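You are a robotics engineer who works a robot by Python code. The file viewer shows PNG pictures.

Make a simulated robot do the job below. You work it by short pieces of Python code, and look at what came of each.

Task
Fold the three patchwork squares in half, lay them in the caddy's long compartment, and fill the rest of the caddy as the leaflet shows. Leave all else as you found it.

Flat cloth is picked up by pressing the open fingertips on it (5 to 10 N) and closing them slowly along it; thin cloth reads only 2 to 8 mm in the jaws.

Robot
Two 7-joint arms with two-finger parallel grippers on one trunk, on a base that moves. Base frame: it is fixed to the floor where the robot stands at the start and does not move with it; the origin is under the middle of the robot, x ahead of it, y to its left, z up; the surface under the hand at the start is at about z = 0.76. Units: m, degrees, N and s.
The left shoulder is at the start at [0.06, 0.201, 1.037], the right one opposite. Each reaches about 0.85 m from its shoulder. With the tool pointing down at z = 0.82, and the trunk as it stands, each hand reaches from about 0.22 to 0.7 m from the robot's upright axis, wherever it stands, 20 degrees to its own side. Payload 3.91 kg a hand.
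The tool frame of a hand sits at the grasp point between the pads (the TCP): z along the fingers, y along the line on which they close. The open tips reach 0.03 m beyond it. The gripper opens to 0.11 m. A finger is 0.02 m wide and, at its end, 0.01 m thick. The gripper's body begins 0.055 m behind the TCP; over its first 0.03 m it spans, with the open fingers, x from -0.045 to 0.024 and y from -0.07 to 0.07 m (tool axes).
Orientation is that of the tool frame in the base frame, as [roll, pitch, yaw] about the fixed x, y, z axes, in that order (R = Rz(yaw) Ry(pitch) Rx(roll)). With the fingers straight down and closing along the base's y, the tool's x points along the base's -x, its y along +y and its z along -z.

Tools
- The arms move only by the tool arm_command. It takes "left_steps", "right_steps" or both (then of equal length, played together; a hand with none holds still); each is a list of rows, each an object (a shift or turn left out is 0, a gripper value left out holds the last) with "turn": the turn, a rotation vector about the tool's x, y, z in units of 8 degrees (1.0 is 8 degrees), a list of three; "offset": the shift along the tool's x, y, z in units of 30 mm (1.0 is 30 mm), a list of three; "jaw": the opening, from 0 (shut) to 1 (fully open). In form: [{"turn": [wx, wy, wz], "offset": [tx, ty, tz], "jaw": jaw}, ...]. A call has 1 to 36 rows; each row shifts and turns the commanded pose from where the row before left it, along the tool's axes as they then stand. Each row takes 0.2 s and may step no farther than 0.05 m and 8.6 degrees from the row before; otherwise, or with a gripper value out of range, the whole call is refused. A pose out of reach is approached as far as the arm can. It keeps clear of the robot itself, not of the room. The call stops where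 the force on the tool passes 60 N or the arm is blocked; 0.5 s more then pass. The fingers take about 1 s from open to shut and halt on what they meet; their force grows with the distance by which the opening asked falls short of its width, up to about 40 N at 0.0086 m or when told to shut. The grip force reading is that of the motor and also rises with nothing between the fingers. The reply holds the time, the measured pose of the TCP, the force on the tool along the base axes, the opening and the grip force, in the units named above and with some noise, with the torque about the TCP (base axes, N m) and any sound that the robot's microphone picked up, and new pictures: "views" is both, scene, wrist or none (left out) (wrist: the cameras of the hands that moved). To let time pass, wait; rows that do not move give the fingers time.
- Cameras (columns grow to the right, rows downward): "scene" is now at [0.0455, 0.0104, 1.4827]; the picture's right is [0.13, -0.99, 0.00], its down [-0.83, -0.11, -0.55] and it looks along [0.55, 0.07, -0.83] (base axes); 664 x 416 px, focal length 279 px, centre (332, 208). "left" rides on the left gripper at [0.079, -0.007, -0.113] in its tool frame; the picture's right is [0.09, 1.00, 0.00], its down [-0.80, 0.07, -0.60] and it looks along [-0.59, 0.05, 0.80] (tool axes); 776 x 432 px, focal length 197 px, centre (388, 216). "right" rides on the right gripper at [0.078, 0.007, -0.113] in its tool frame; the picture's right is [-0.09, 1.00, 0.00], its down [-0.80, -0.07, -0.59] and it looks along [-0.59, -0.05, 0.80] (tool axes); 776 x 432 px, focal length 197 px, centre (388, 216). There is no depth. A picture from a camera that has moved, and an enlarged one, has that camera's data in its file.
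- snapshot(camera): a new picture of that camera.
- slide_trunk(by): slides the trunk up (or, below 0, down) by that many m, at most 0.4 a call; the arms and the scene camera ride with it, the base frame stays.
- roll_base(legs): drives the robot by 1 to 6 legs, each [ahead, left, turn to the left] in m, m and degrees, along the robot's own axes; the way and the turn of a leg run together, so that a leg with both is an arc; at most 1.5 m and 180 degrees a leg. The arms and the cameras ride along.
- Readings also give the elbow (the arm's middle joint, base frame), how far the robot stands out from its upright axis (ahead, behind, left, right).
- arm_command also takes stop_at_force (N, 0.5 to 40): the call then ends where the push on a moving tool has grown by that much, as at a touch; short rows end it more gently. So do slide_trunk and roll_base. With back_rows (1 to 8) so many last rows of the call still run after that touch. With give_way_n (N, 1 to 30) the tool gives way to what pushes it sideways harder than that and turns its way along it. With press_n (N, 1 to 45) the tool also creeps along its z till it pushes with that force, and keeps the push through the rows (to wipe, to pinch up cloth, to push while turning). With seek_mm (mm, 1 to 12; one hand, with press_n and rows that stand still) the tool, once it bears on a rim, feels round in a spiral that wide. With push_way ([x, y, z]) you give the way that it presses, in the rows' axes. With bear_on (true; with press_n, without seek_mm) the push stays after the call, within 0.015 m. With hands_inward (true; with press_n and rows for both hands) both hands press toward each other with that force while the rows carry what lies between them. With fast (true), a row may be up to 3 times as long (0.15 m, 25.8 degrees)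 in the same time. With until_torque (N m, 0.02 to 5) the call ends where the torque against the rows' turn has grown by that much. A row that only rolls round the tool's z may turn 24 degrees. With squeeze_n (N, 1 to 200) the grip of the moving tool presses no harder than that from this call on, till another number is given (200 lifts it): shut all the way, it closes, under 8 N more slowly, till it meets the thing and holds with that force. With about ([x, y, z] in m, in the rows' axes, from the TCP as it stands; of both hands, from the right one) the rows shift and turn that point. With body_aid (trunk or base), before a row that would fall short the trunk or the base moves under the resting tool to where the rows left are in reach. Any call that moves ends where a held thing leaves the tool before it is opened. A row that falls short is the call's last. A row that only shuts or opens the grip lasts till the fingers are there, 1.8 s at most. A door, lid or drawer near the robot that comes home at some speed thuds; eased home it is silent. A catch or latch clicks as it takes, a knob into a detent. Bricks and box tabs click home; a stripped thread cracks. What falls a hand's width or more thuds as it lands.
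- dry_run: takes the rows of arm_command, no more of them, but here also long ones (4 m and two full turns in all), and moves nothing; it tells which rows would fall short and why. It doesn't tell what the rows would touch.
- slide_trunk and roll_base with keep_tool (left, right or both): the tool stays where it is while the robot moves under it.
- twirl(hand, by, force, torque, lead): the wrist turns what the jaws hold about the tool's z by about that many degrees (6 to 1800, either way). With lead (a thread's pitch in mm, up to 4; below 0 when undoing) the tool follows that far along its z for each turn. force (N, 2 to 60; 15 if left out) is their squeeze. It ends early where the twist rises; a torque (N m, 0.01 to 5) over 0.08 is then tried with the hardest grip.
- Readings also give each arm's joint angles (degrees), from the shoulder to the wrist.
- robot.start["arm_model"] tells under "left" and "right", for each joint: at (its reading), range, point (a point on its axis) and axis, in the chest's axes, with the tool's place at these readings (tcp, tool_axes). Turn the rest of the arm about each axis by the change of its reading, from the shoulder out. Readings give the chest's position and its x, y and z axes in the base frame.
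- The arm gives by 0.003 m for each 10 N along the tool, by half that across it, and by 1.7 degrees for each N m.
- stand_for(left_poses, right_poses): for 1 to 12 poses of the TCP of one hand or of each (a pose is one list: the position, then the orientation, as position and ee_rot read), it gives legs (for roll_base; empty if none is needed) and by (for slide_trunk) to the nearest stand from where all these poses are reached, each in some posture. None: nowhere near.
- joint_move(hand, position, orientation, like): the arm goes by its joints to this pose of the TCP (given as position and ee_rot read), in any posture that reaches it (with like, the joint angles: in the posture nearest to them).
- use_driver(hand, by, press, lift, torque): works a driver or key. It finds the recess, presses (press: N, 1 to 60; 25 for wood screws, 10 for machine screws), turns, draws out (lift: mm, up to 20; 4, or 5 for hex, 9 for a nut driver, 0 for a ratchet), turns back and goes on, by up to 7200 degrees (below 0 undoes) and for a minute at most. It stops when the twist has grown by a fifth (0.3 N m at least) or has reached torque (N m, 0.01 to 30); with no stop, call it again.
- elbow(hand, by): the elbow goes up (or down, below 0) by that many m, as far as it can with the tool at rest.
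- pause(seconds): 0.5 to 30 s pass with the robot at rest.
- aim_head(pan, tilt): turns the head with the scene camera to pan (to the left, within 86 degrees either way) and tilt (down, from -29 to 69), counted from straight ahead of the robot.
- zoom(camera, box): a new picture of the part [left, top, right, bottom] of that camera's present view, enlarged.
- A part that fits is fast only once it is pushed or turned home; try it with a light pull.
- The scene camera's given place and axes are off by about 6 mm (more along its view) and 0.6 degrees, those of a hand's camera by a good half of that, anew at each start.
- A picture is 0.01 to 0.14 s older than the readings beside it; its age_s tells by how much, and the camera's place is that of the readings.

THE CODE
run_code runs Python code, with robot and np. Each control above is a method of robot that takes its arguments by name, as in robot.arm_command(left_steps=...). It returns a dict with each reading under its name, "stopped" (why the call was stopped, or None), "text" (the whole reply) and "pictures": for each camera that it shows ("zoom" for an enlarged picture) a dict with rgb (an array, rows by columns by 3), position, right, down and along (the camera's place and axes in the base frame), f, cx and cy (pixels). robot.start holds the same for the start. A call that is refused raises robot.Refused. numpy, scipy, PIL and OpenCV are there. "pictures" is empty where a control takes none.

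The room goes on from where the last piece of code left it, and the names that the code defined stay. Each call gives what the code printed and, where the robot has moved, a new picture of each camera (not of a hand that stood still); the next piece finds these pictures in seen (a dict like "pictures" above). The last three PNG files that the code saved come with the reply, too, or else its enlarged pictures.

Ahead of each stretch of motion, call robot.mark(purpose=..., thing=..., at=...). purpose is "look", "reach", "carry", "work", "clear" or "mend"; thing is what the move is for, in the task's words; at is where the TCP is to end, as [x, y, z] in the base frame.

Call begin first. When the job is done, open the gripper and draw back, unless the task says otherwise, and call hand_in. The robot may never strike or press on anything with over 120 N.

Request:
begin()

```text
The code runs in /workdir/runs/start0.
time: 0.0
left_position: [0.3749, 0.3323, 0.9509]
left_ee_rot: [-179.9, 0.0, 179.9]
left_contact_force: [0.0, 0.0, 0.0]
left_torque: [0.0, 0.0, 0.0]
left_opening: 0.11
left_grip_force: 0.0
left_joint angles: [12.4, 11.1, -2.5, 112.9, -23.8, 53.0, -1.0]
left_elbow: [0.124, 0.328, 1.344]
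right_position: [0.3707, -0.0697, 1.0075]
right_ee_rot: [180.0, 0.0, 180.0]
right_contact_force: [0.0, 0.0, 0.0]
right_torque: [0.0, 0.0, 0.0]
right_opening: 0.11
right_grip_force: 0.0
right_joint angles: [-29.0, 20.3, 2.0, 108.8, -20.1, 63.1, 42.1]
right_elbow: [0.163, -0.257, 1.354]
trunk travel left (down, up): [-0.481, 0.109]
robot x, y, heading: [-0.0014, 0.0022, 0.2]
stands out: [0.42, 0.29, 0.4, 0.33]
chest position: [0.0015, 0.0006, 1.037]
chest axes: [[1.0, 0.0, -0.0014], [0.0, 1.0, -0.0006], [0.0014, 0.0006, 1.0]]
head pan, tilt: [7.4, 56.3]
at 0 s; pictures: scene, right, left
```

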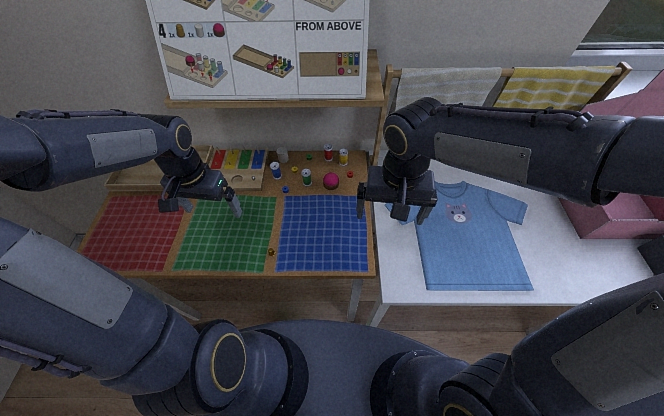

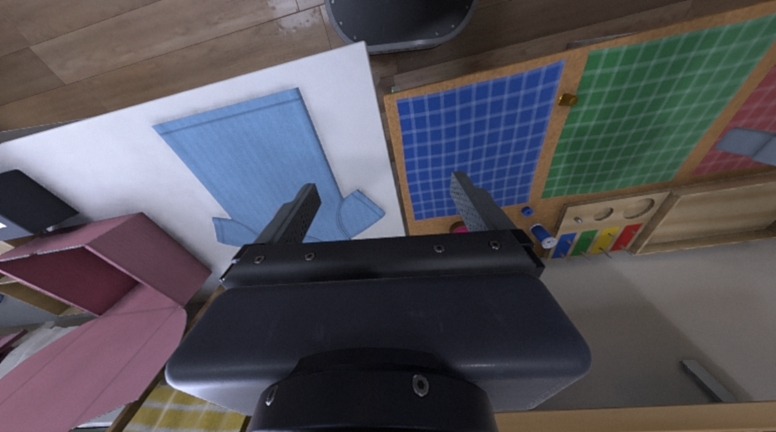

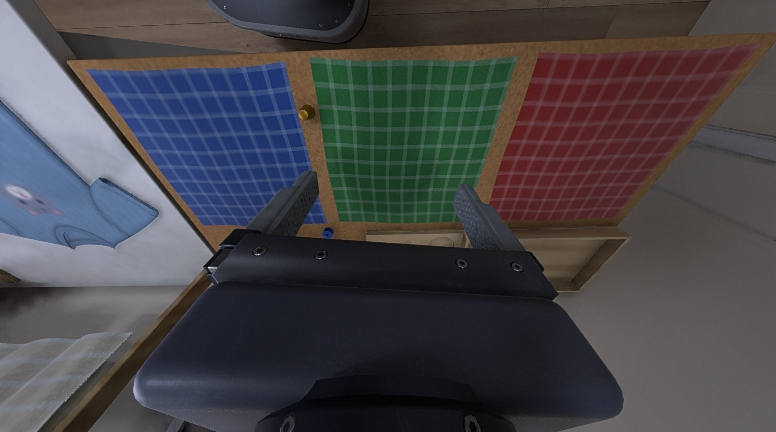

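```python
from PIL import Image
import json
print(robot.start.keys())
for k,v in robot.start['pictures'].items():
    print(k,{a:b for a,b in v.items() if a!='rgb'})
r=robot.zoom(camera='scene',box=[150,0,380,110]); print(r['text'])
Image.fromarray(r['pictures']['zoom']['rgb']).save('a.png')
r=robot.zoom(camera='scene',box=[200,130,380,220]); print(r['text'])
Image.fromarray(r['pictures']['zoom']['rgb']).save('b.png')
r=robot.zoom(camera='scene',box=[60,130,390,290]); print(r['text'])
Image.fromarray(r['pictures']['zoom']['rgb']).save('c.png')
print(robot.start['arm_model'])
```

```text
dict_keys(['stopped', 'text', 'time', 'left_position', 'left_ee_rot', 'left_contact_force', 'left_torque', 'left_opening', 'left_grip_force', 'left_joint angles', 'left_elbow', 'right_position', 'right_ee_rot', 'right_contact_force', 'right_torque', 'right_opening', 'right_grip_force', 'right_joint angles', 'right_elbow', 'trunk travel left (down, up)', 'robot x, y, heading', 'stands out', 'chest position', 'chest axes', 'head pan, tilt', 'pictures', 'arm_model'])
scene {'position': array([0.0455, 0.0104, 1.4827]), 'right': array([ 1.283e-01, -9.917e-01,  4.000e-04]), 'down': array([-0.8255, -0.107 , -0.5542]), 'along': array([ 0.5497,  0.0708, -0.8324]), 'f': 279.4, 'cx': 332.0, 'cy': 208.0, 'age_s': 0.02}
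right {'position': array([ 0.292 , -0.0621,  1.1213]), 'right': array([ 0.0902,  0.996 , -0.0019]), 'down': array([ 0.8006, -0.0714,  0.5951]), 'along': array([ 0.5925, -0.0552, -0.8037]), 'f': 197.3, 'cx': 388.0, 'cy': 216.0, 'age_s': 0.022}
left {'position': array([0.2968, 0.3257, 1.0649]), 'right': array([-0.0843,  0.9964, -0.0025]), 'down': array([0.8001, 0.0692, 0.5959]), 'along': array([ 0.594 ,  0.0482, -0.803 ]), 'f': 197.3, 'cx': 388.0, 'cy': 216.0, 'age_s': 0.05}
2.89 times; it has an f, cx and cy of its own
3.69 times; it has an f, cx and cy of its own
2.01 times; it has an f, cx and cy of its own
{'left': {'at': [12.36, 11.1, -2.53, 112.92, -23.79, 53.03, -1.03], 'range': [[-129.0, 129.0], [-84.0, 118.0], [-147.0, 147.0], [2.0, 152.0], [-164.0, 164.0], [-115.0, 115.0], [-172.0, 172.0]], 'point': [[0.0587, 0.1457, -0.1508], [0.0585, 0.2008, 0.0004], [0.0775, 0.2388, 0.0925], [0.1216, 0.3275, 0.3074], [0.2016, 0.3287, 0.2476], [0.3715, 0.3313, 0.1206], [0.3718, 0.3313, 0.0506]], 'axis': [[-0.0013, 0.3424, 0.9396], [-0.2136, 0.9178, -0.3347], [-0.1867, -0.3747, -0.9082], [-0.2557, 0.9111, -0.3233], [-0.801, -0.0123, 0.5986], [-0.0156, 0.9999, -0.0002], [-0.0035, 0.0002, 1.0]], 'slides': [False, False, False, False, False, False, False], 'tcp': [0.3723, 0.3313, -0.0844], 'tool_axes': [[-1.0, 0.0023, -0.0035], [0.0023, 1.0, -0.0002], [0.0035, -0.0002, -1.0]]}, 'right': {'at': [-29.02, 20.31, 2.05, 108.77, -20.07, 63.06, 42.11], 'range': [[-129.0, 129.0], [-84.0, 118.0], [-147.0, 147.0], [2.0, 152.0], [-164.0, 164.0], [-115.0, 115.0], [-172.0, 172.0]], 'point': [[0.0587, -0.1467, -0.151], [0.0585, -0.202, 0.0002], [0.0892, -0.2186, 0.0954], [0.1607, -0.2574, 0.3176], [0.2268, -0.1977, 0.2725], [0.3674, -0.071, 0.1767], [0.3675, -0.0709, 0.1067]], 'axis': [[0.0013,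 0.3434, -0.9392], [-0.4855, 0.8213, 0.2996], [0.3021, -0.164, 0.9391], [-0.5145, 0.8013, 0.3055], [0.6627, 0.5976, -0.4515], [-0.67, 0.7423, -0.0009], [0.002, 0.0006, -1.0]], 'slides': [False, False, False, False, False, False, False], 'tcp': [0.3678, -0.0708, -0.0283], 'tool_axes': [[-1.0, 0.0008, -0.002], [0.0008, 1.0, 0.0006], [0.002, 0.0006, -1.0]]}}
at 0 s; pictures: a.png, b.png, c.png
```

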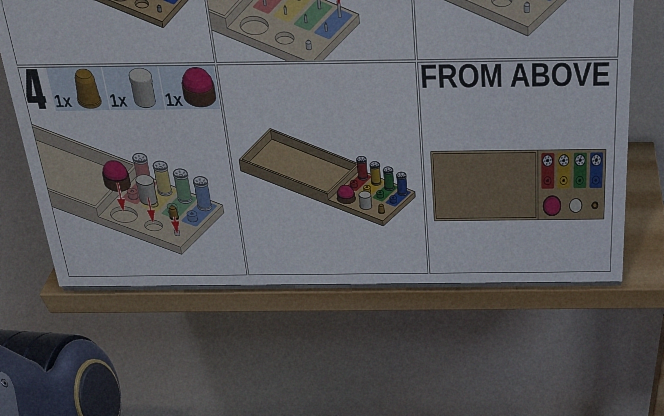

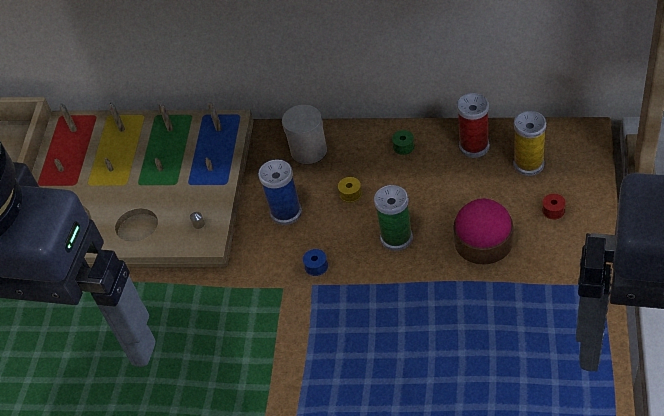

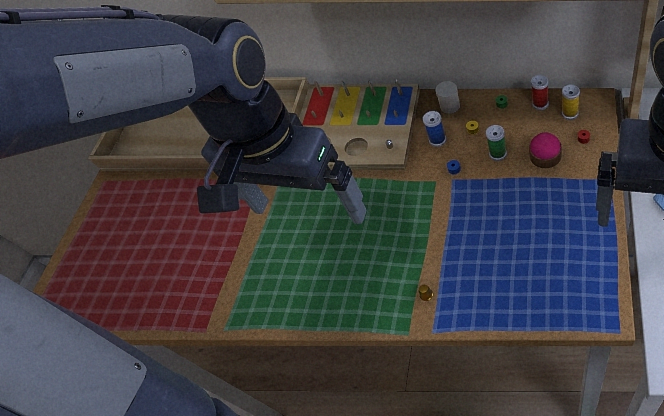

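```python
robot.mark(purpose='look',thing='leaflet',at=[0.375,0.332,0.951])
r=robot.aim_head(pan=20,tilt=25); print(r['text'])
Image.fromarray(r['pictures']['scene']['rgb']).save('a.png')
```

```text
time: 1.4
left_position: [0.3749, 0.3327, 0.9511]
left_ee_rot: [-179.9, 0.0, 179.9]
left_contact_force: [0.0, 0.1, -0.1]
left_torque: [-0.01, 0.0, -0.01]
left_opening: 0.11
left_grip_force: 0.1
left_joint angles: [12.4, 11.1, -2.5, 112.8, -23.7, 53.1, -1.2]
left_elbow: [0.124, 0.328, 1.344]
right_position: [0.3709, -0.07, 1.0075]
right_ee_rot: [-179.9, -0.1, 180.0]
right_contact_force: [-0.2, 0.4, 0.5]
right_torque: [-0.05, -0.03, 0.0]
right_opening: 0.11
right_grip_force: 0.0
right_joint angles: [-29.0, 20.3, 2.0, 108.7, -20.1, 63.1, 42.0]
right_elbow: [0.163, -0.257, 1.354]
trunk travel left (down, up): [-0.481, 0.109]
robot x, y, heading: [-0.0014, 0.0022, 0.2]
stands out: [0.42, 0.29, 0.4, 0.33]
chest position: [0.0015, 0.0006, 1.037]
chest axes: [[1.0, 0.0, -0.0014], [0.0, 1.0, -0.0006], [0.0014, 0.0006, 1.0]]
head pan, tilt: [20.1, 25.0]
at 1 s; pictures: scene, a.png
```

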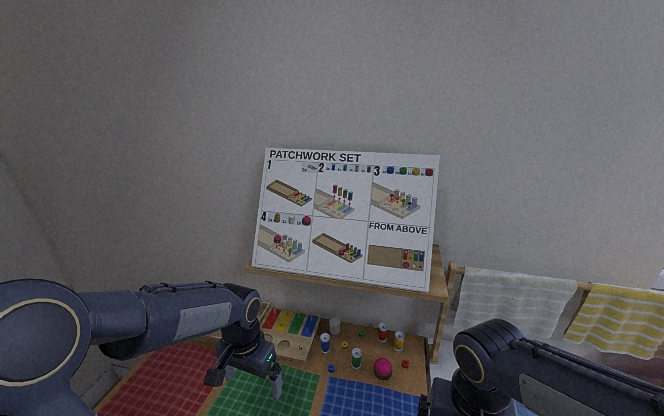

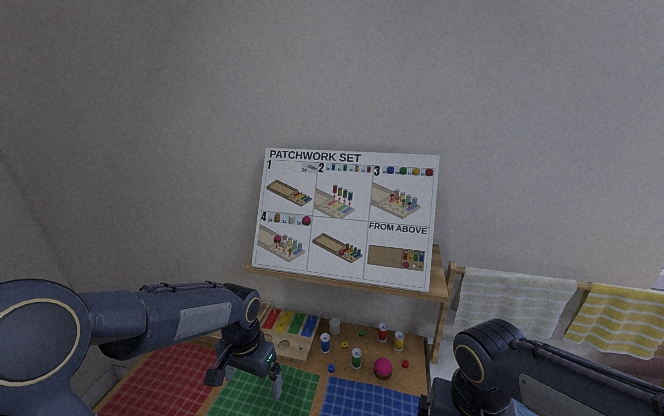

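```python
def Z(cam,box,fn,scale=1):
    r=robot.zoom(camera=cam,box=box); p=r['pictures']['zoom']
    im=Image.fromarray(p['rgb'])
    if scale!=1: im=im.resize((int(im.width*scale),int(im.height*scale)),Image.LANCZOS)
    im.save(fn); return p
Z('scene',[255,145,365,220],'a.png',2)
Z('scene',[335,150,445,225],'b.png',2)
Z('scene',[245,205,440,295],'c.png',2)
```

```text
at 1 s; pictures: a.png, b.png, c.png
```

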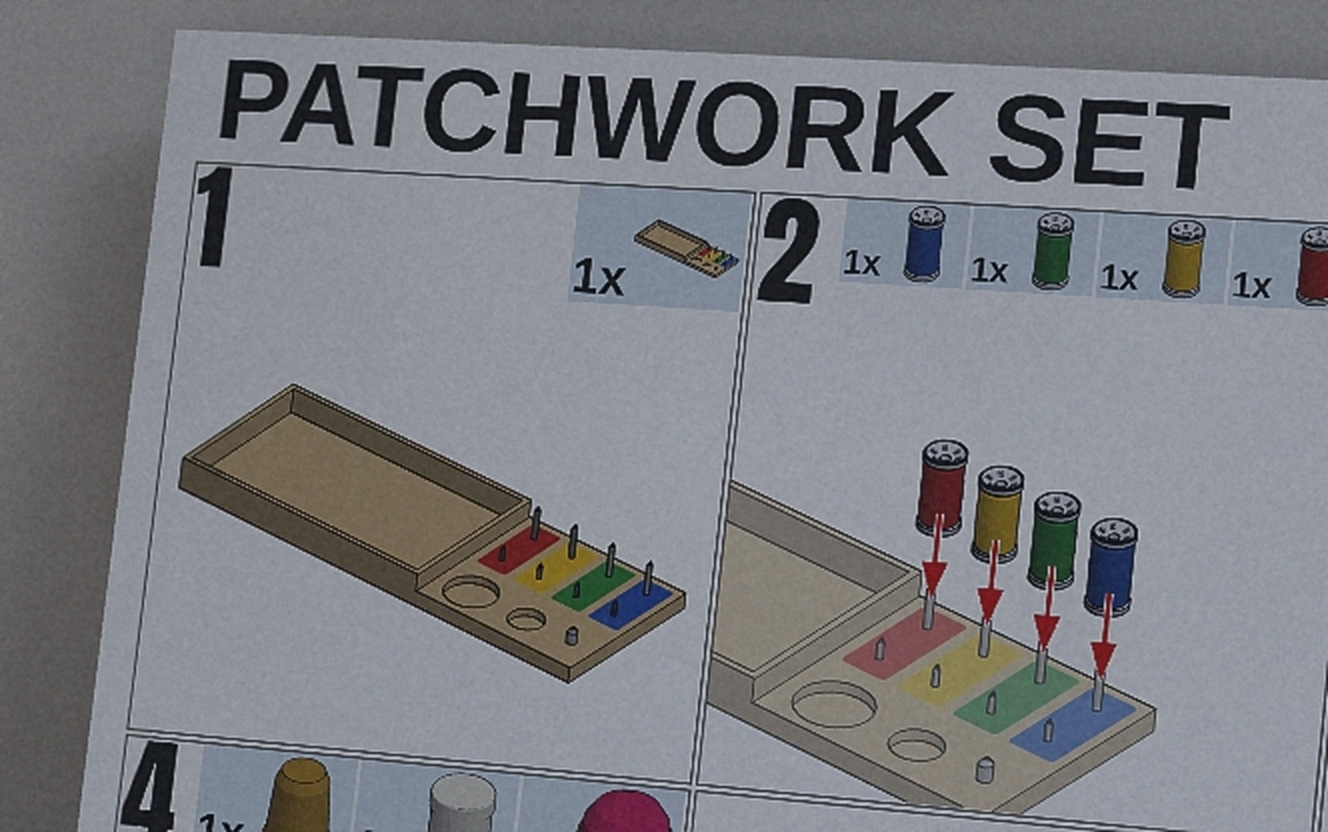

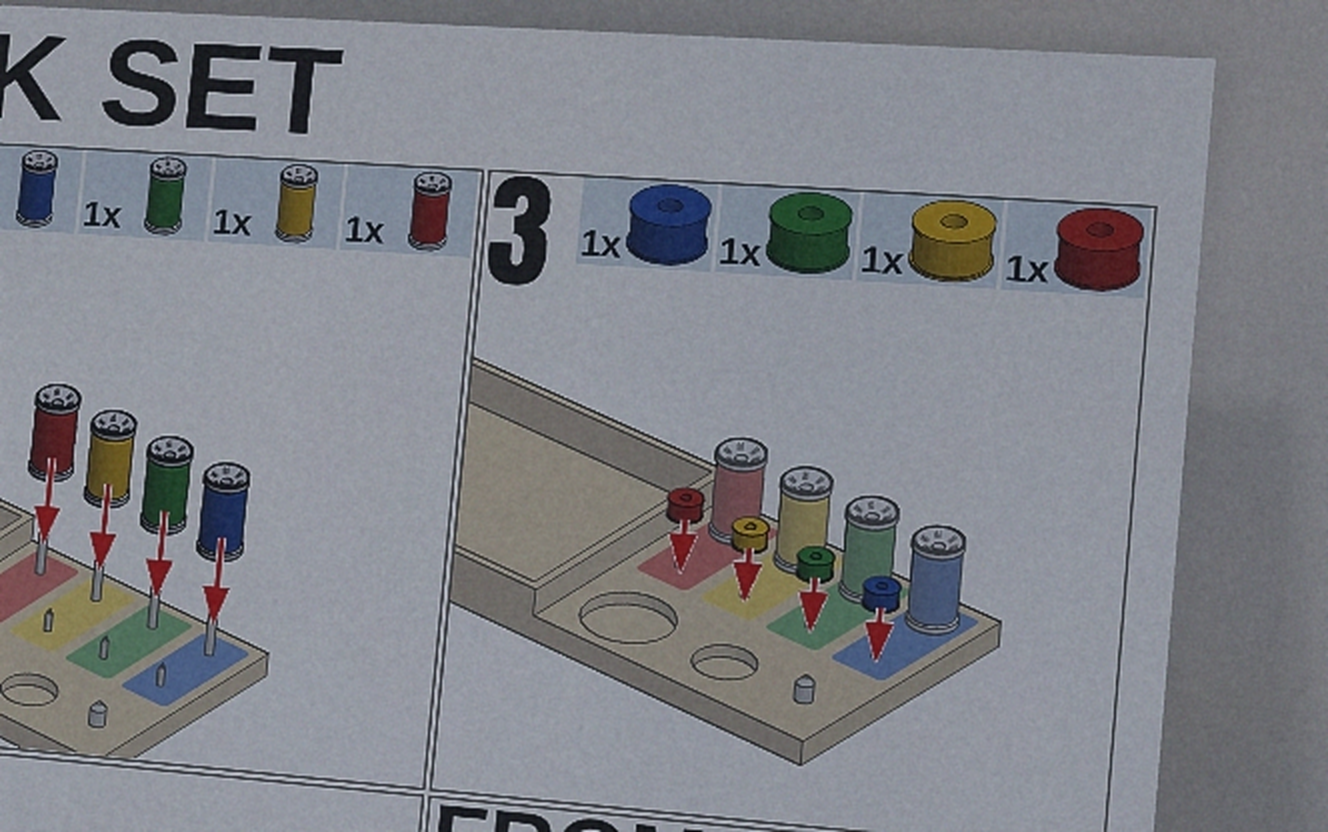

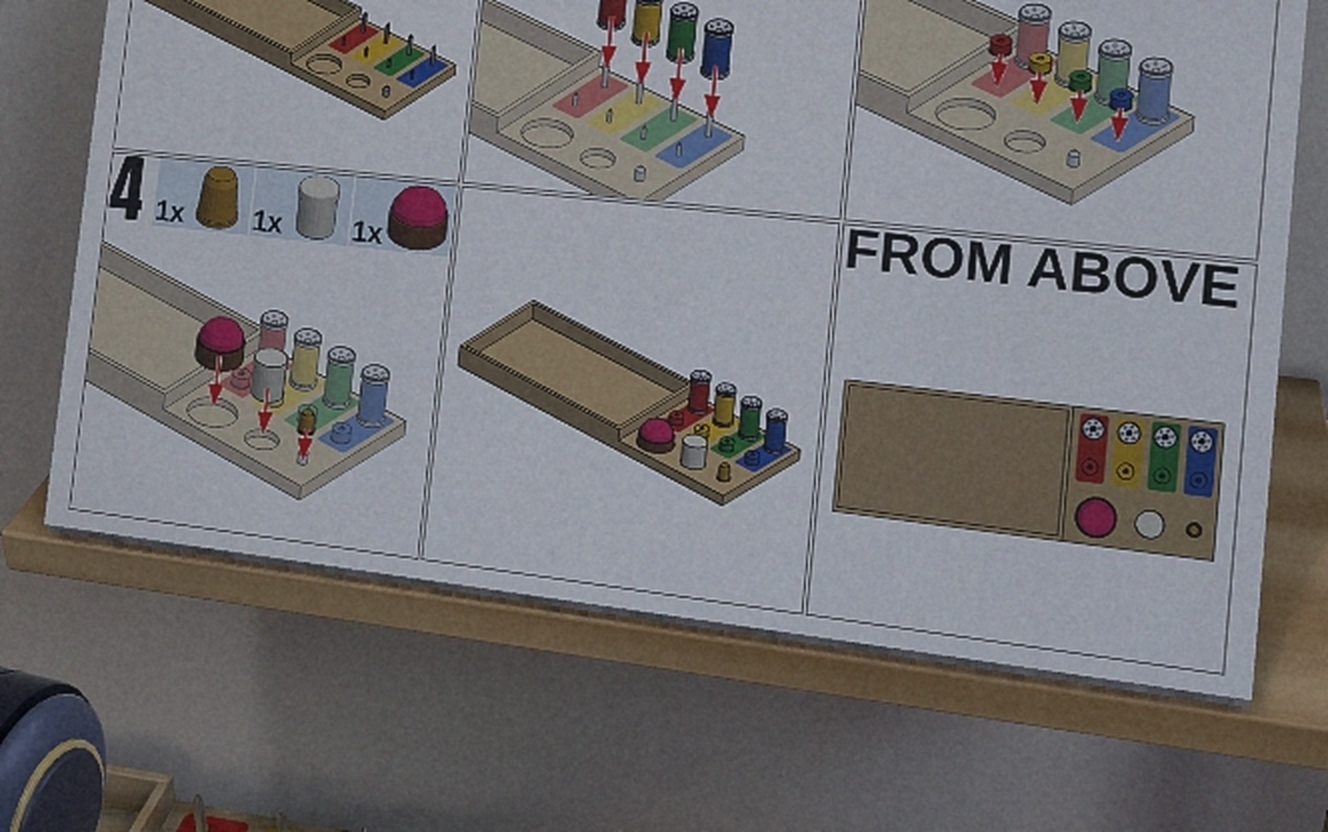

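```python
import cv2
from scipy.spatial.transform import Rotation as Rot
def ray(p,u,v):
    d=np.array(p['along'])+np.array(p['right'])*(u-p['cx'])/p['f']+np.array(p['down'])*(v-p['cy'])/p['f']
    return np.array(p['position']),d/np.linalg.norm(d)
def bp(p,u,v,z):
    o,d=ray(p,u,v); return o+d*(z-o[2])/d[2]
def proj(p,X):
    d=np.array(X)-p['position']; zz=d@p['along']
    return np.array([p['cx']+p['f']*(d@p['right'])/zz,p['cy']+p['f']*(d@p['down'])/zz])
def tri(obs):
    A=np.zeros((3,3));b=np.zeros(3);rs=[]
    for p,u,v in obs:
        o,d=ray(p,u,v);M=np.eye(3)-np.outer(d,d);A+=M;b+=M@o;rs.append((o,M))
    X=np.linalg.solve(A,b); return X,[round(float(np.linalg.norm(M@(X-o))),4) for o,M in rs]
np.set_printoptions(precision=4,suppress=True)
S_leaf=Z('scene',[255,295,445,415],'a.png',2)
robot.mark(purpose='look',thing='caddy and squares',at=[0.375,0.332,0.951])
r=robot.aim_head(pan=28,tilt=52); S0=r['pictures']['scene']
print({a:b for a,b in S0.items() if a!='rgb'})
Image.fromarray(S0['rgb']).resize((1328,832),Image.LANCZOS).save('b.png')
```

```text
{'position': array([0.0416, 0.0379, 1.4883]), 'right': array([ 0.4702, -0.8826, -0.0002]), 'down': array([-0.6964, -0.3709, -0.6144]), 'along': array([ 0.5422,  0.289 , -0.789 ]), 'f': 279.4, 'cx': 332.0, 'cy': 208.0, 'age_s': 0.02}
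at 3 s; pictures: scene, a.png, b.png
```

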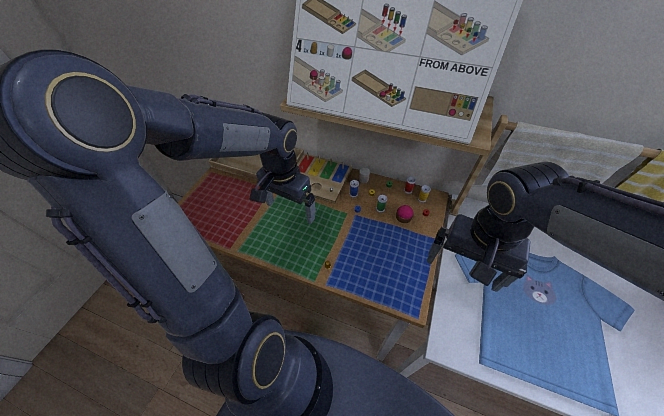

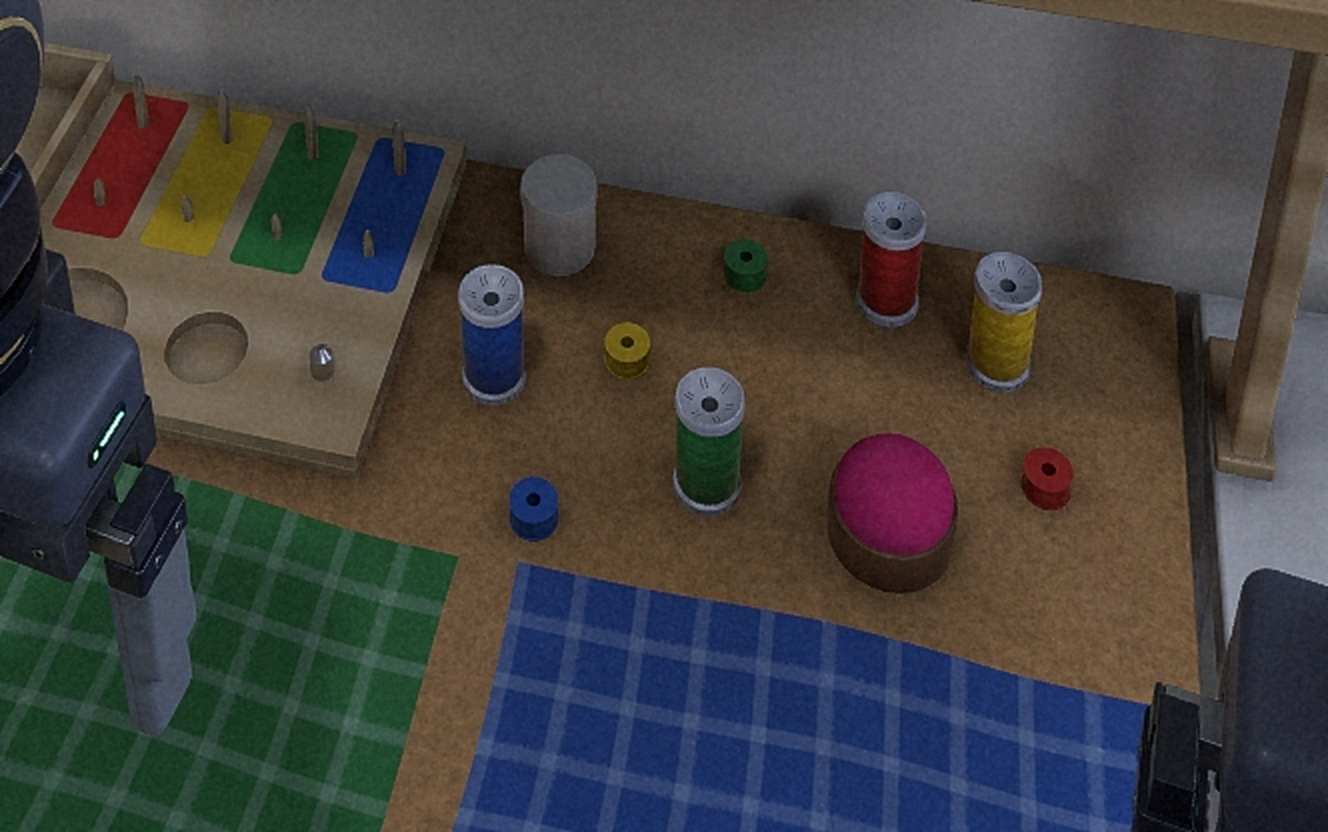

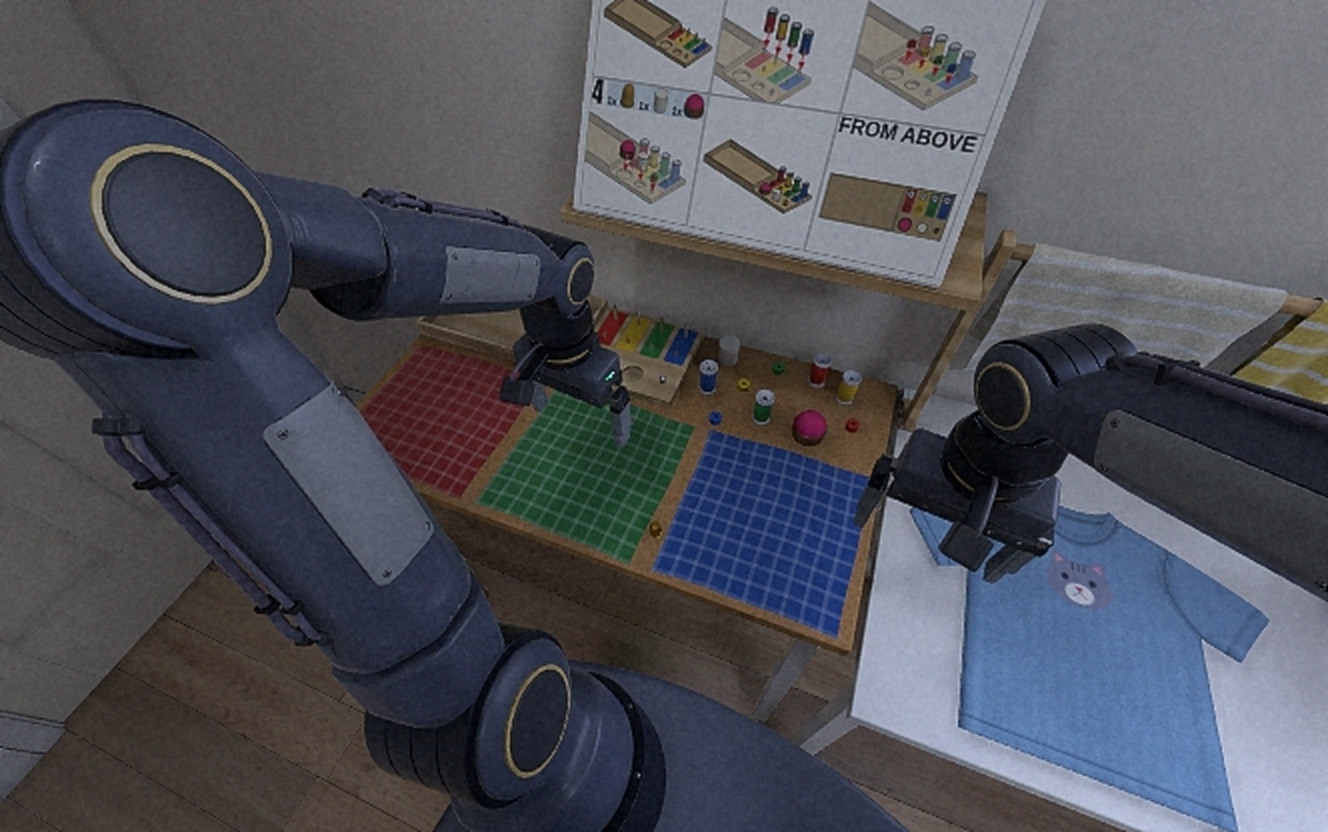

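```python
from PIL import ImageDraw
def ortho(ps,xr,yr,z,res=0.001,grid=0.05,fn=None,gain=1.0):
    # image: up = +x, left = +y
    if isinstance(ps,dict): ps=[ps]
    xs=np.arange(xr[1],xr[0],-res); ys=np.arange(yr[1],yr[0],-res)
    X,Y=np.meshgrid(xs,ys,indexing='ij'); P=np.stack([X,Y,np.full_like(X,z)],-1)
    out=np.zeros(X.shape+(3,),np.uint8)
    for p in ps:
        d=P-p['position']; zz=d@p['along']
        u=(p['cx']+p['f']*(d@p['right'])/zz).astype(np.float32); v=(p['cy']+p['f']*(d@p['down'])/zz).astype(np.float32)
        h,w=p['rgb'].shape[:2]
        im=cv2.remap(p['rgb'],u-0.5,v-0.5,cv2.INTER_CUBIC)
        m=(zz>0)&(u>1)&(u<w-1)&(v>1)&(v<h-1); out[m]=im[m]
    out=np.clip(out.astype(float)*gain,0,255).astype(np.uint8)
    im=Image.fromarray(out); D=ImageDraw.Draw(im,'RGBA')
    if grid:
        for x in np.arange(np.ceil(xr[0]/grid)*grid,xr[1],grid):
            r_=(xr[1]-x)/res; D.line([(0,r_),(im.width,r_)],fill=(255,255,255,70)); D.text((2,r_),'%.3f'%x,fill=(255,255,0,255))
        for y in np.arange(np.ceil(yr[0]/grid)*grid,yr[1],grid):
            c=(yr[1]-y)/res; D.line([(c,0),(c,im.height)],fill=(255,255,255,70)); D.text((c+2,2),'%.3f'%y,fill=(255,255,0,255))
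    if fn: im.save(fn)
    return im
def zooms(cam,box,mag=4):
    W,H=(664,416) if cam=='scene' else (776,432)
    w,h=W/mag,H/mag; ps=[]
    nx=max(1,int(np.ceil((box[2]-box[0])/(w-4)))); ny=max(1,int(np.ceil((box[3]-box[1])/(h-4))))
    for j in range(ny):
        for i in range(nx):
            l=min(max(0,box[0]+i*(w-4)),W-w); t=min(max(0,box[1]+j*(h-4)),H-h)
            ps.append(robot.zoom(camera=cam,box=[int(l),int(t),int(l+w),int(t+h)])['pictures']['zoom'])
    return ps
ZS0=zooms('scene',[170,140,460,330],4)
ZL0=zooms('left',[50,20,776,300],3)
ZR0=zooms('right',[370,0,776,280],3)
print({a:b for a,b in ZS0[0].items() if a!='rgb'})
ortho(ZS0,(0.25,0.85),(-0.12,0.88),0.76,0.0008,fn='a.png',gain=1.4)
ortho(ZL0,(0.25,0.85),(-0.12,0.88),0.76,0.0008,fn='b.png',gain=1.4)
ortho(ZR0,(0.25,0.85),(-0.12,0.88),0.76,0.0008,fn='c.png',gain=1.4)
```

```text
{'position': array([0.0416, 0.0379, 1.4883]), 'right': array([ 0.4702, -0.8826, -0.0002]), 'down': array([-0.6964, -0.3709, -0.6144]), 'along': array([ 0.5422,  0.289 , -0.789 ]), 'f': 1117.8, 'cx': 648.0, 'cy': 272.0, 'age_s': 0.02}
at 3 s; pictures: a.png, b.png, c.png
```

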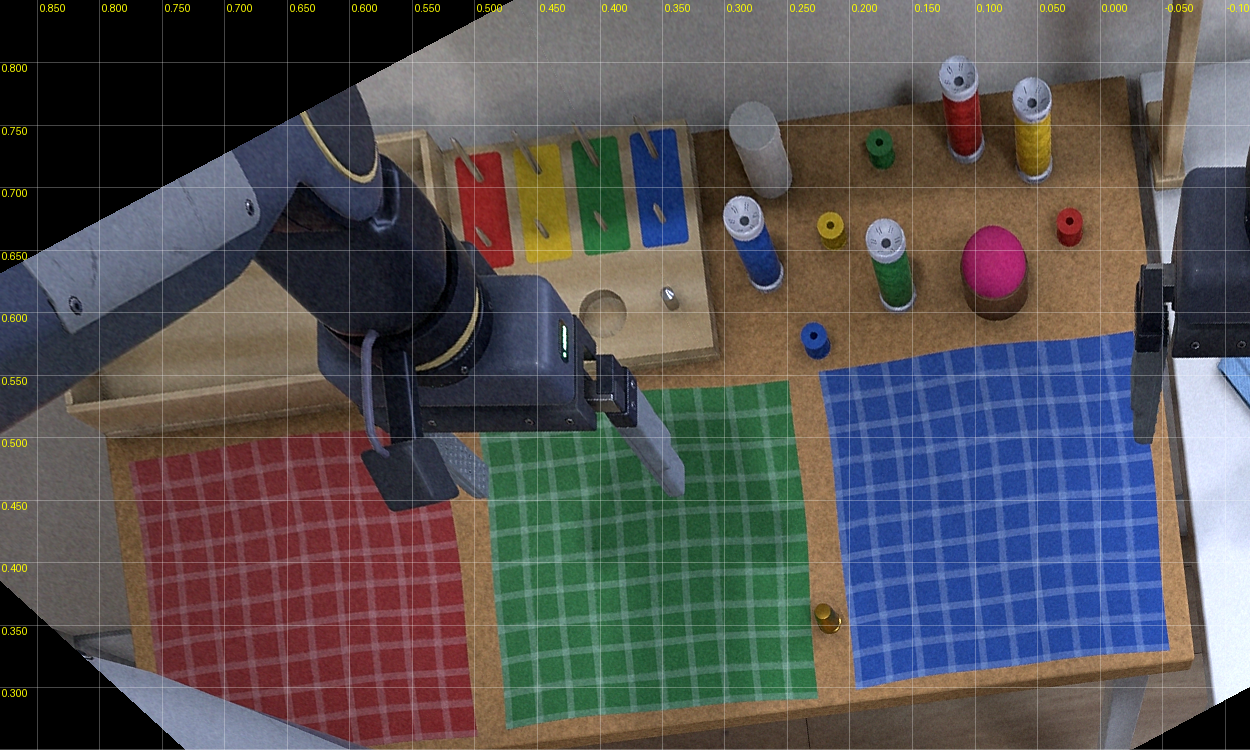

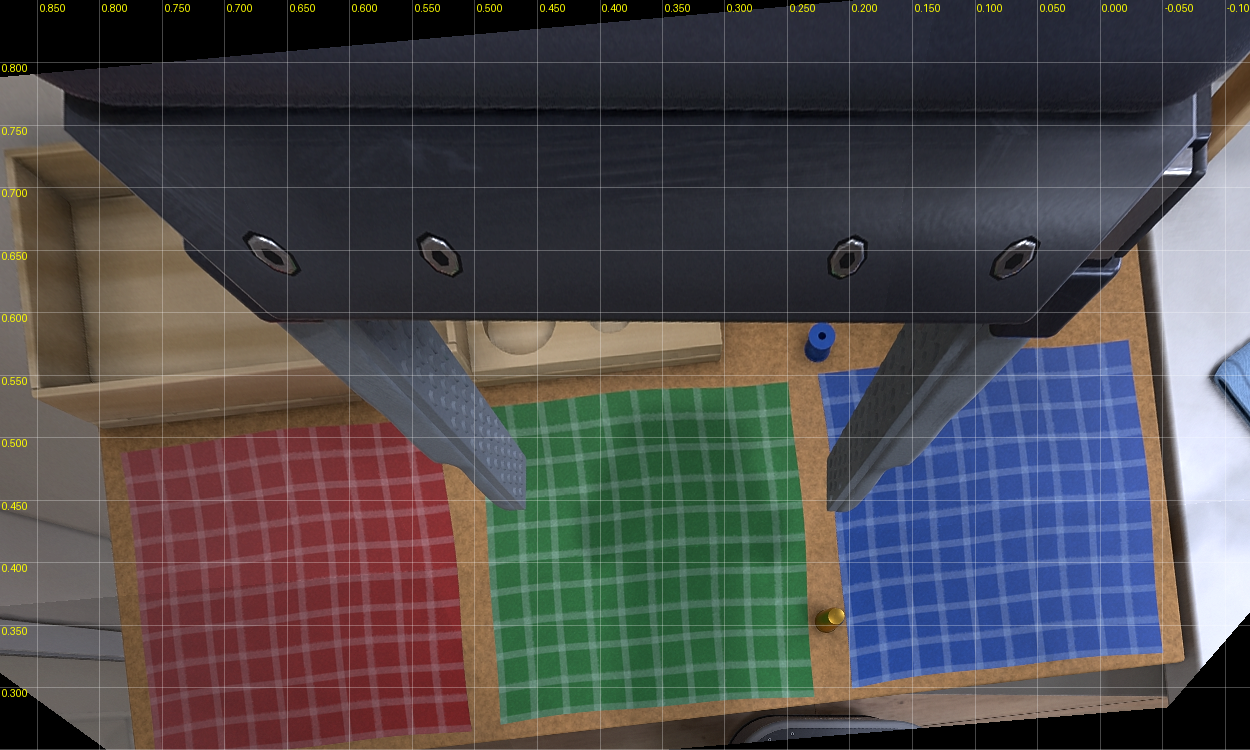

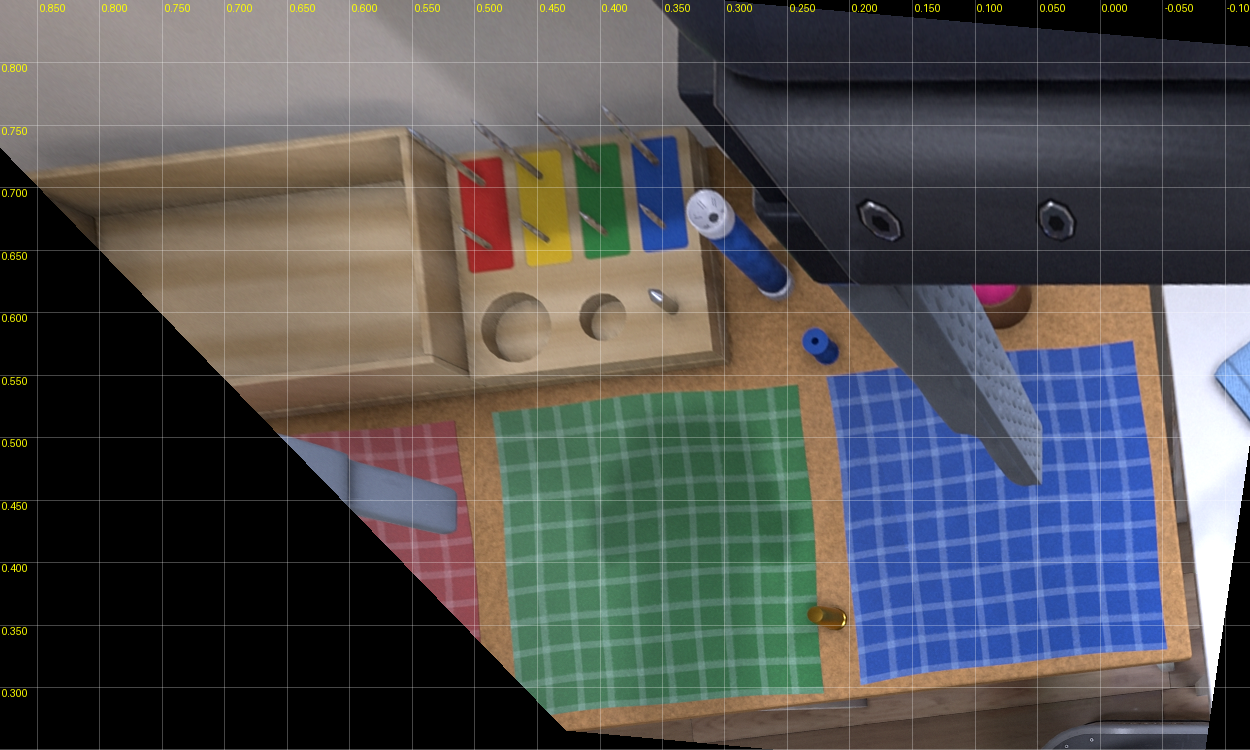

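```python
for uv in [(65,720),(215,562),(0,780),(140,640)]:
    print(uv,bp(S0,uv[0]/2,uv[1]/2,0))
Z('right',[380,220,776,432],'a.png',1.5)
Z('scene',[0,208,332,416],'b.png',2)
Z('scene',[260,70,530,240],'c.png',2)
```

```text
(65, 720) [-0.4099  1.4073 -0.    ]
(215, 562) [0.0141 1.4508 0.    ]
(0, 780) [-0.5469  1.41    0.    ]
(140, 640) [-0.2142  1.4297  0.    ]
at 3 s; pictures: a.png, b.png, c.png
```

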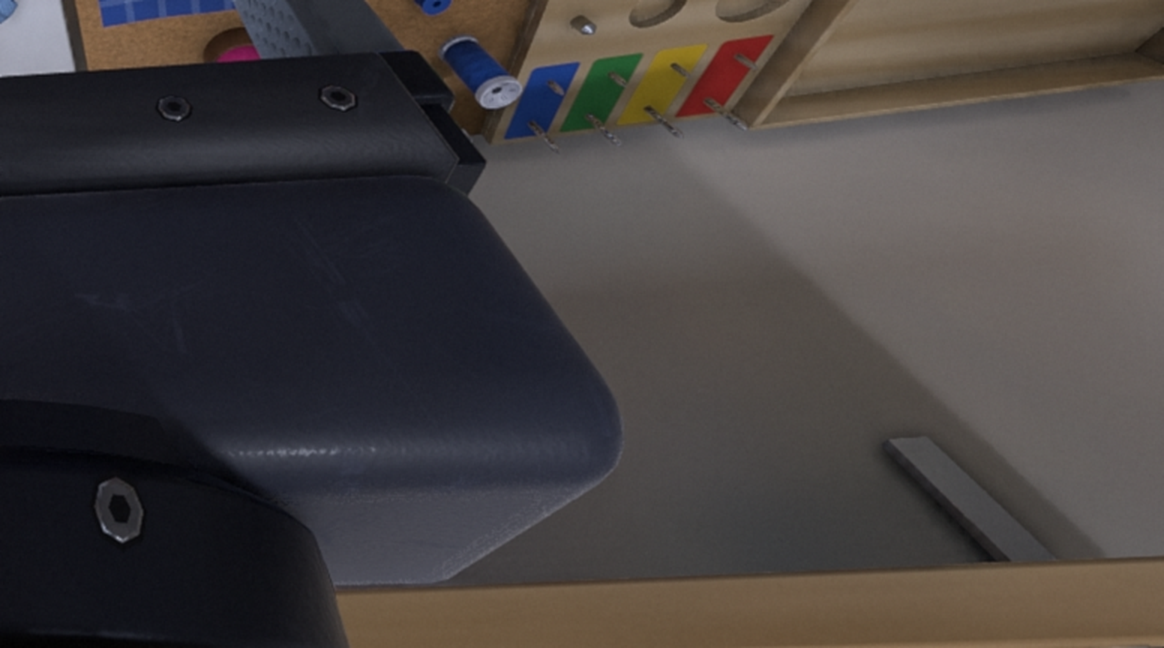

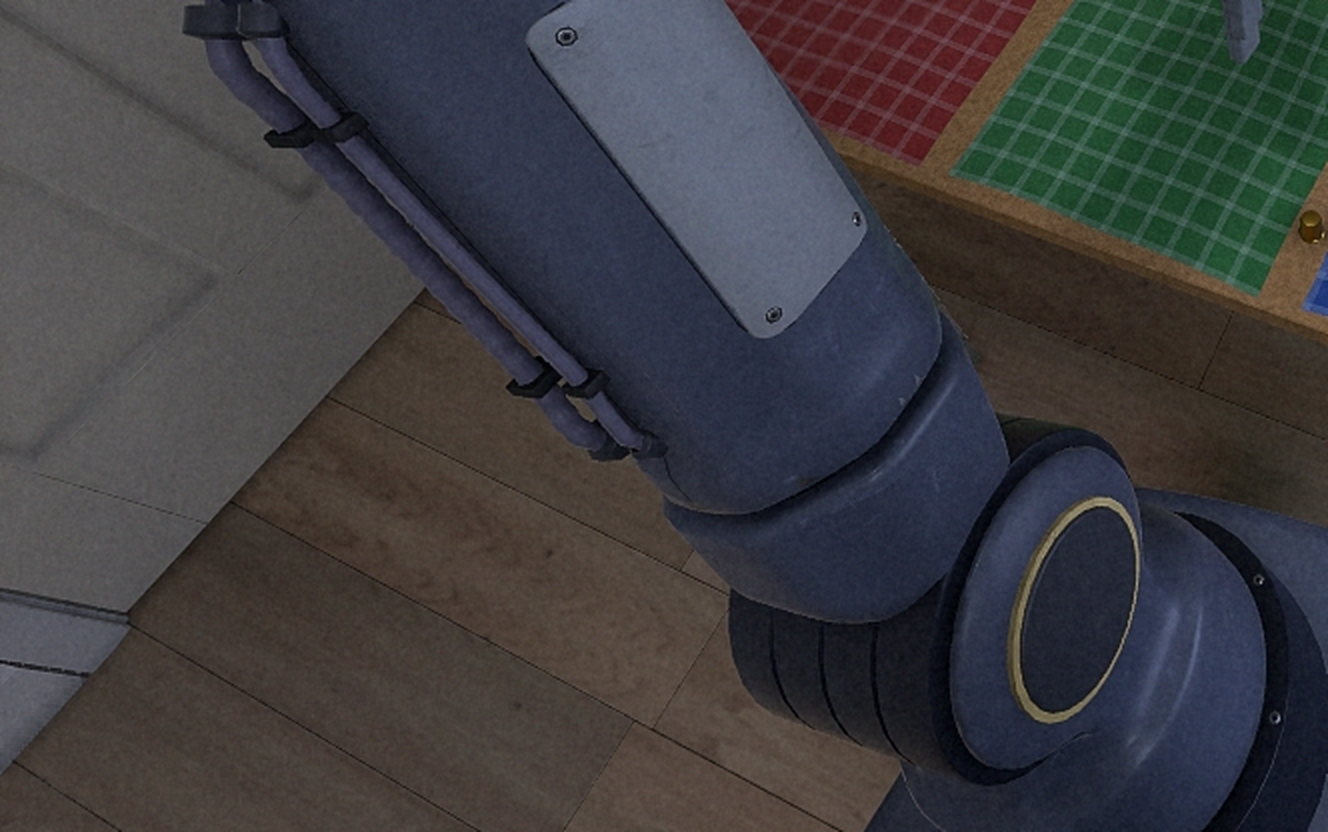

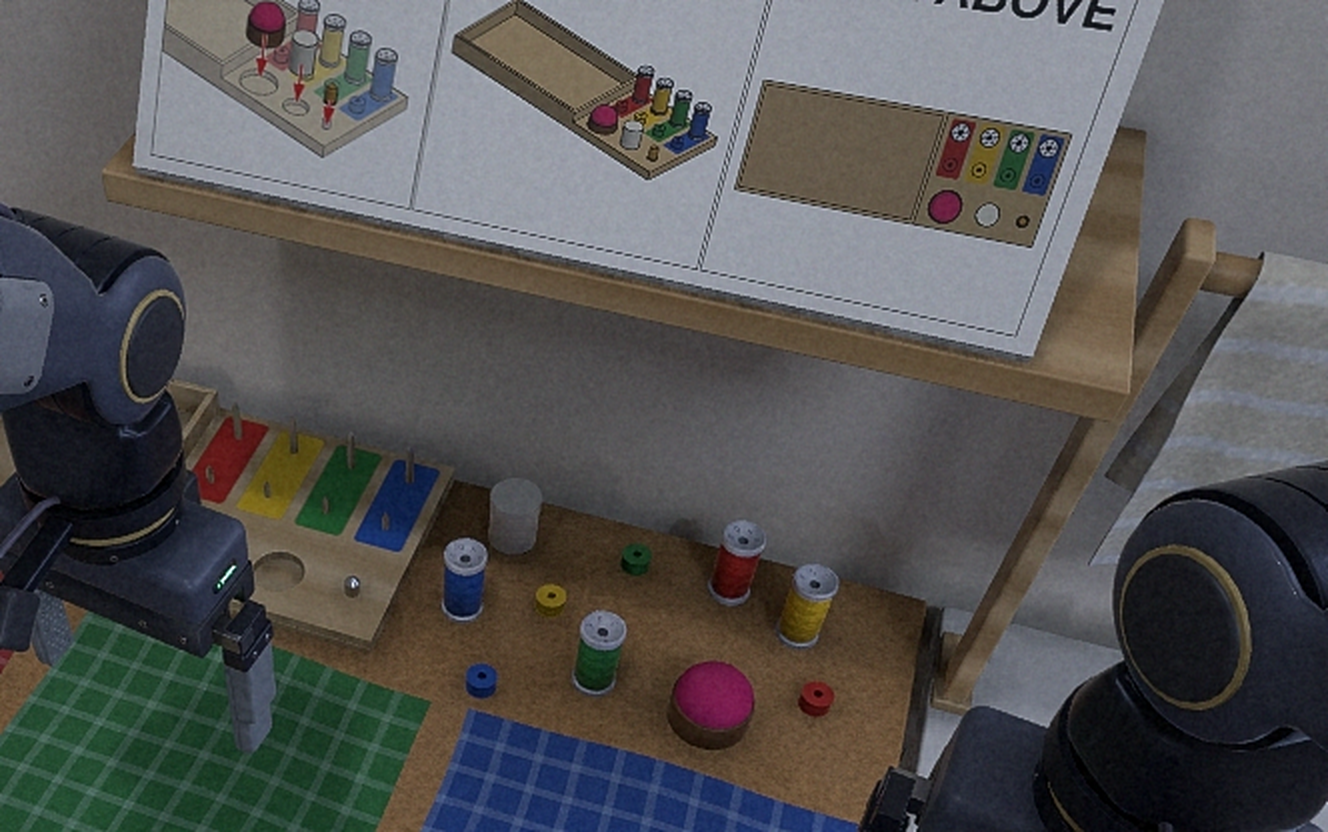

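```python
pc=robot.zoom(camera='scene',box=[260,70,530,240])['pictures']['zoom']
pa=robot.zoom(camera='right',box=[380,220,776,432])['pictures']['zoom']
th=np.radians(5.5); ex=np.array([np.cos(th),np.sin(th),0]); ey=np.array([-np.sin(th),np.cos(th),0])
def line2(p,u,v):
    o,d=ray(p,u,v); return np.array([o@ex,o[2]]),np.array([d@ex,d[2]])
def isect(a,b):
    t=np.linalg.solve(np.stack([a[1],-b[1]],1),b[0]-a[0]); return a[0]+t[0]*a[1]
for s in [(1120,420),(108,203)]:
  for rr in [(345,590),(1160,558)]:
    print(isect(line2(pc,s[0]/2,s[1]/2),line2(pa,rr[0]/1.5,rr[1]/1.5)))
for s in [(1120,420),(108,203)]:
    print(bp(pc,s[0]/2,s[1]/2,1.08))
# table points in T frame
for P in [(0.322,-0.072),(0.787,-0.02),(0.503,0.795),(0.265,0.5)]:
    P=np.array(P+(0,)); print(P@ex,P@ey)
```

```text
[0.6086 1.0742]
[0.6102 1.0731]
[0.5774 1.0787]
[0.5788 1.0777]
[ 0.6077 -0.0439  1.08  ]
[0.5355 0.4463 1.08  ]
0.31361668169277546 -0.10253085859394899
0.7814598930645653 -0.09533853120075986
0.5768816610322691 0.7431295641842346
0.3117028688274144 0.4722989747657301
at 3 s; pictures: 030_zoom.png, 031_zoom.png
```

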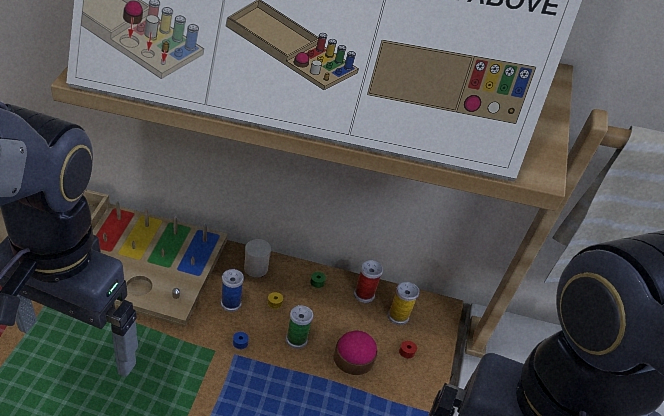

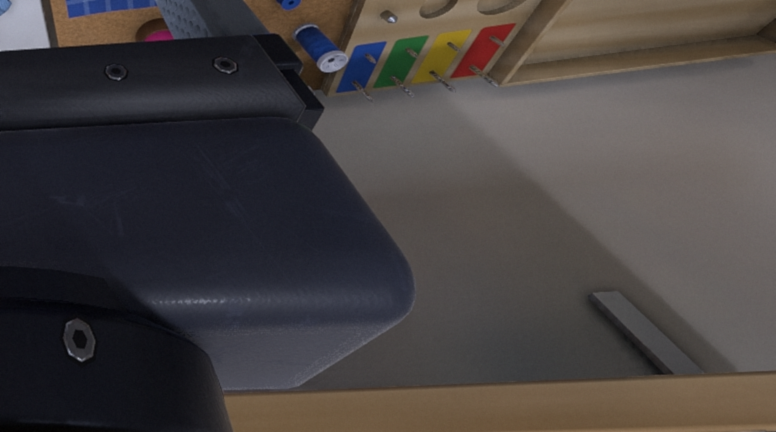

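```python
from scipy.spatial.transform import Slerp
from scipy.interpolate import PchipInterpolator, CubicSpline
LAST=dict(r)
def upd(r):
    global LAST
    if 'left_position' in r: LAST=r
    return r
def pose(h,r=None):
    r=r or LAST
    return np.array(r[h+'_position'],float),Rot.from_euler('xyz',r[h+'_ee_rot'],degrees=True)
def Rdown(yaw,tilt=0,taz=0):
    # tool down, tool x at azimuth yaw; then fingers lean by tilt toward azimuth taz
    R0=Rot.from_euler('xyz',[180,0,yaw],degrees=True)
    a=np.radians(taz); ax=np.array([np.sin(a),-np.cos(a),0])
    return Rot.from_rotvec(ax*np.radians(tilt))*R0
def to_rows(p0,R0,poses,jaws=None):
    rows=[];p,R=p0,R0
    for i,(q,Q) in enumerate(poses):
        row={'offset':[float(a) for a in R.inv().apply(q-p)/0.03],'turn':[float(a) for a in np.degrees((R.inv()*Q).as_rotvec())/8]}
        if jaws is not None and jaws[i] is not None: row['jaw']=float(np.clip(jaws[i]/0.11,0,1))
        rows.append(row);p,R=q,Q
    return rows
def dense(p0,R0,wps,smooth=0.03,M=400):
    P=[p0]+[np.array(w[0],float) for w in wps]; Rs=[R0]
    for w in wps: Rs.append(w[1] if w[1] is not None else Rs[-1])
    return P,Rs
def plan(hands,v=0.035,w=7.0,n=None,rnd=0.02,ease=True):
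    # hands: {h:[(pos,R,jaw_m),...]} same number of waypoints; returns {h:(poses,jaws)}
    D={};L=None
    for h,wps in hands.items():
        p0,R0=pose(h);P,Rs=dense(p0,R0,wps)
        l=np.array([max(np.linalg.norm(P[i+1]-P[i])/v,np.degrees((Rs[i].inv()*Rs[i+1]).magnitude())/w,1e-3) for i in range(len(P)-1)])
        L=l if L is None else np.maximum(L,l)
        J=[LAST[h+'_opening']]
        for ww in wps: J.append(ww[2] if len(ww)>2 and ww[2] is not None else J[-1])
        anyj=any(len(ww)>2 and ww[2] is not None for ww in wps)
        D[h]=(np.array(P),Rs,J,anyj,[len(ww)>2 and ww[2] is not None for ww in wps])
    s=np.concatenate([[0],np.cumsum(L)]);tot=s[-1]
    N=n or max(2,int(np.ceil(tot+(1.5 if ease else 0))))
    # speed profile with eased ends
    sp=np.ones(N)
    if ease and N>=4: sp[0]=0.55;sp[-1]=0.4;sp[-2]=0.8
    t=np.cumsum(sp)/sp.sum()*tot
    out={}
    for h,(P,Rs,J,anyj,jset) in D.items():
        sl=Slerp(s,Rot.concatenate(Rs))
        f=lambda tt:np.stack([np.interp(tt,s,P[:,k]) for k in range(3)],-1)
        poses=[];jaws=[]
        for tt in t:
            tt=min(tt,tot);hw=min(rnd/v,tt,tot-tt)
            q=f(np.linspace(tt-hw,tt+hw,9)).mean(0)
            poses.append((q,sl(tt)))
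            k=min(max(np.searchsorted(s,tt-1e-9)-1,0),len(jset)-1)
            jaws.append(J[k+1] if jset[k] else None)
        out[h]=(poses,jaws)
    return out
def rows_of(pl):
    return {h+'_steps':to_rows(*pose(h),*pl[h]) for h in pl}
def brief(r,hs=('left','right')):
    print('t',r['time'],'stopped:',r['stopped'],'base',r.get('robot x, y, heading'),'chest z',r['chest position'][2])
    for h in hs:
        print(' ',h,r[h+'_position'],r[h+'_ee_rot'],'F',r[h+'_contact_force'],'open',r[h+'_opening'],'grip',r[h+'_grip_force'],'elb',r[h+'_elbow'],'q',r[h+'_joint angles'])
    for ln in r['text'].split('\n'):
        if not ln.startswith(('time','left_','right_','trunk travel','robot x','stands out','chest','head pan')): print('   |',ln)
def go(hands,v=0.035,w=7.0,n=None,rnd=0.02,ease=True,dry=False,quiet=False,**kw):
    rows=rows_of(plan(hands,v,w,n,rnd,ease))
    if dry:
        r=robot.dry_run(**rows);print(r['text']);return r
    r=upd(robot.arm_command(**rows,**kw))
    if not quiet: brief(r,tuple(hands))
    return r
def ax(deg):
    a=np.radians(deg);return np.array([np.cos(a),np.sin(a),0]),np.array([-np.sin(a),np.cos(a),0])
UP=np.array([0,0,1.])
cB=np.array([0.4398,0.085,0]);aB=6.5;bx,by=ax(aB)
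H={'left':[(cB+0.085*by+UP*0.83,Rdown(90+aB),0.05)],'right':[(cB-0.085*by+UP*0.83,Rdown(270+aB),0.05)]}
r=go(H,dry=True);print({k:v for k,v in r.items() if k!='text'})
print(bp(pc,1145/2,130/2,1.10),bp(pc,1128/2,392/2,1.10),bp(pc,104/2,170/2,1.10))
```

```text
every row is in reach
{'stopped': None, 'every row is in reach': '', 'pictures': {}}
[ 0.8204 -0.0139  1.1   ] [ 0.6002 -0.0399  1.1   ] [0.5343 0.4445 1.1   ]
at 3 s; pictures: scene
```

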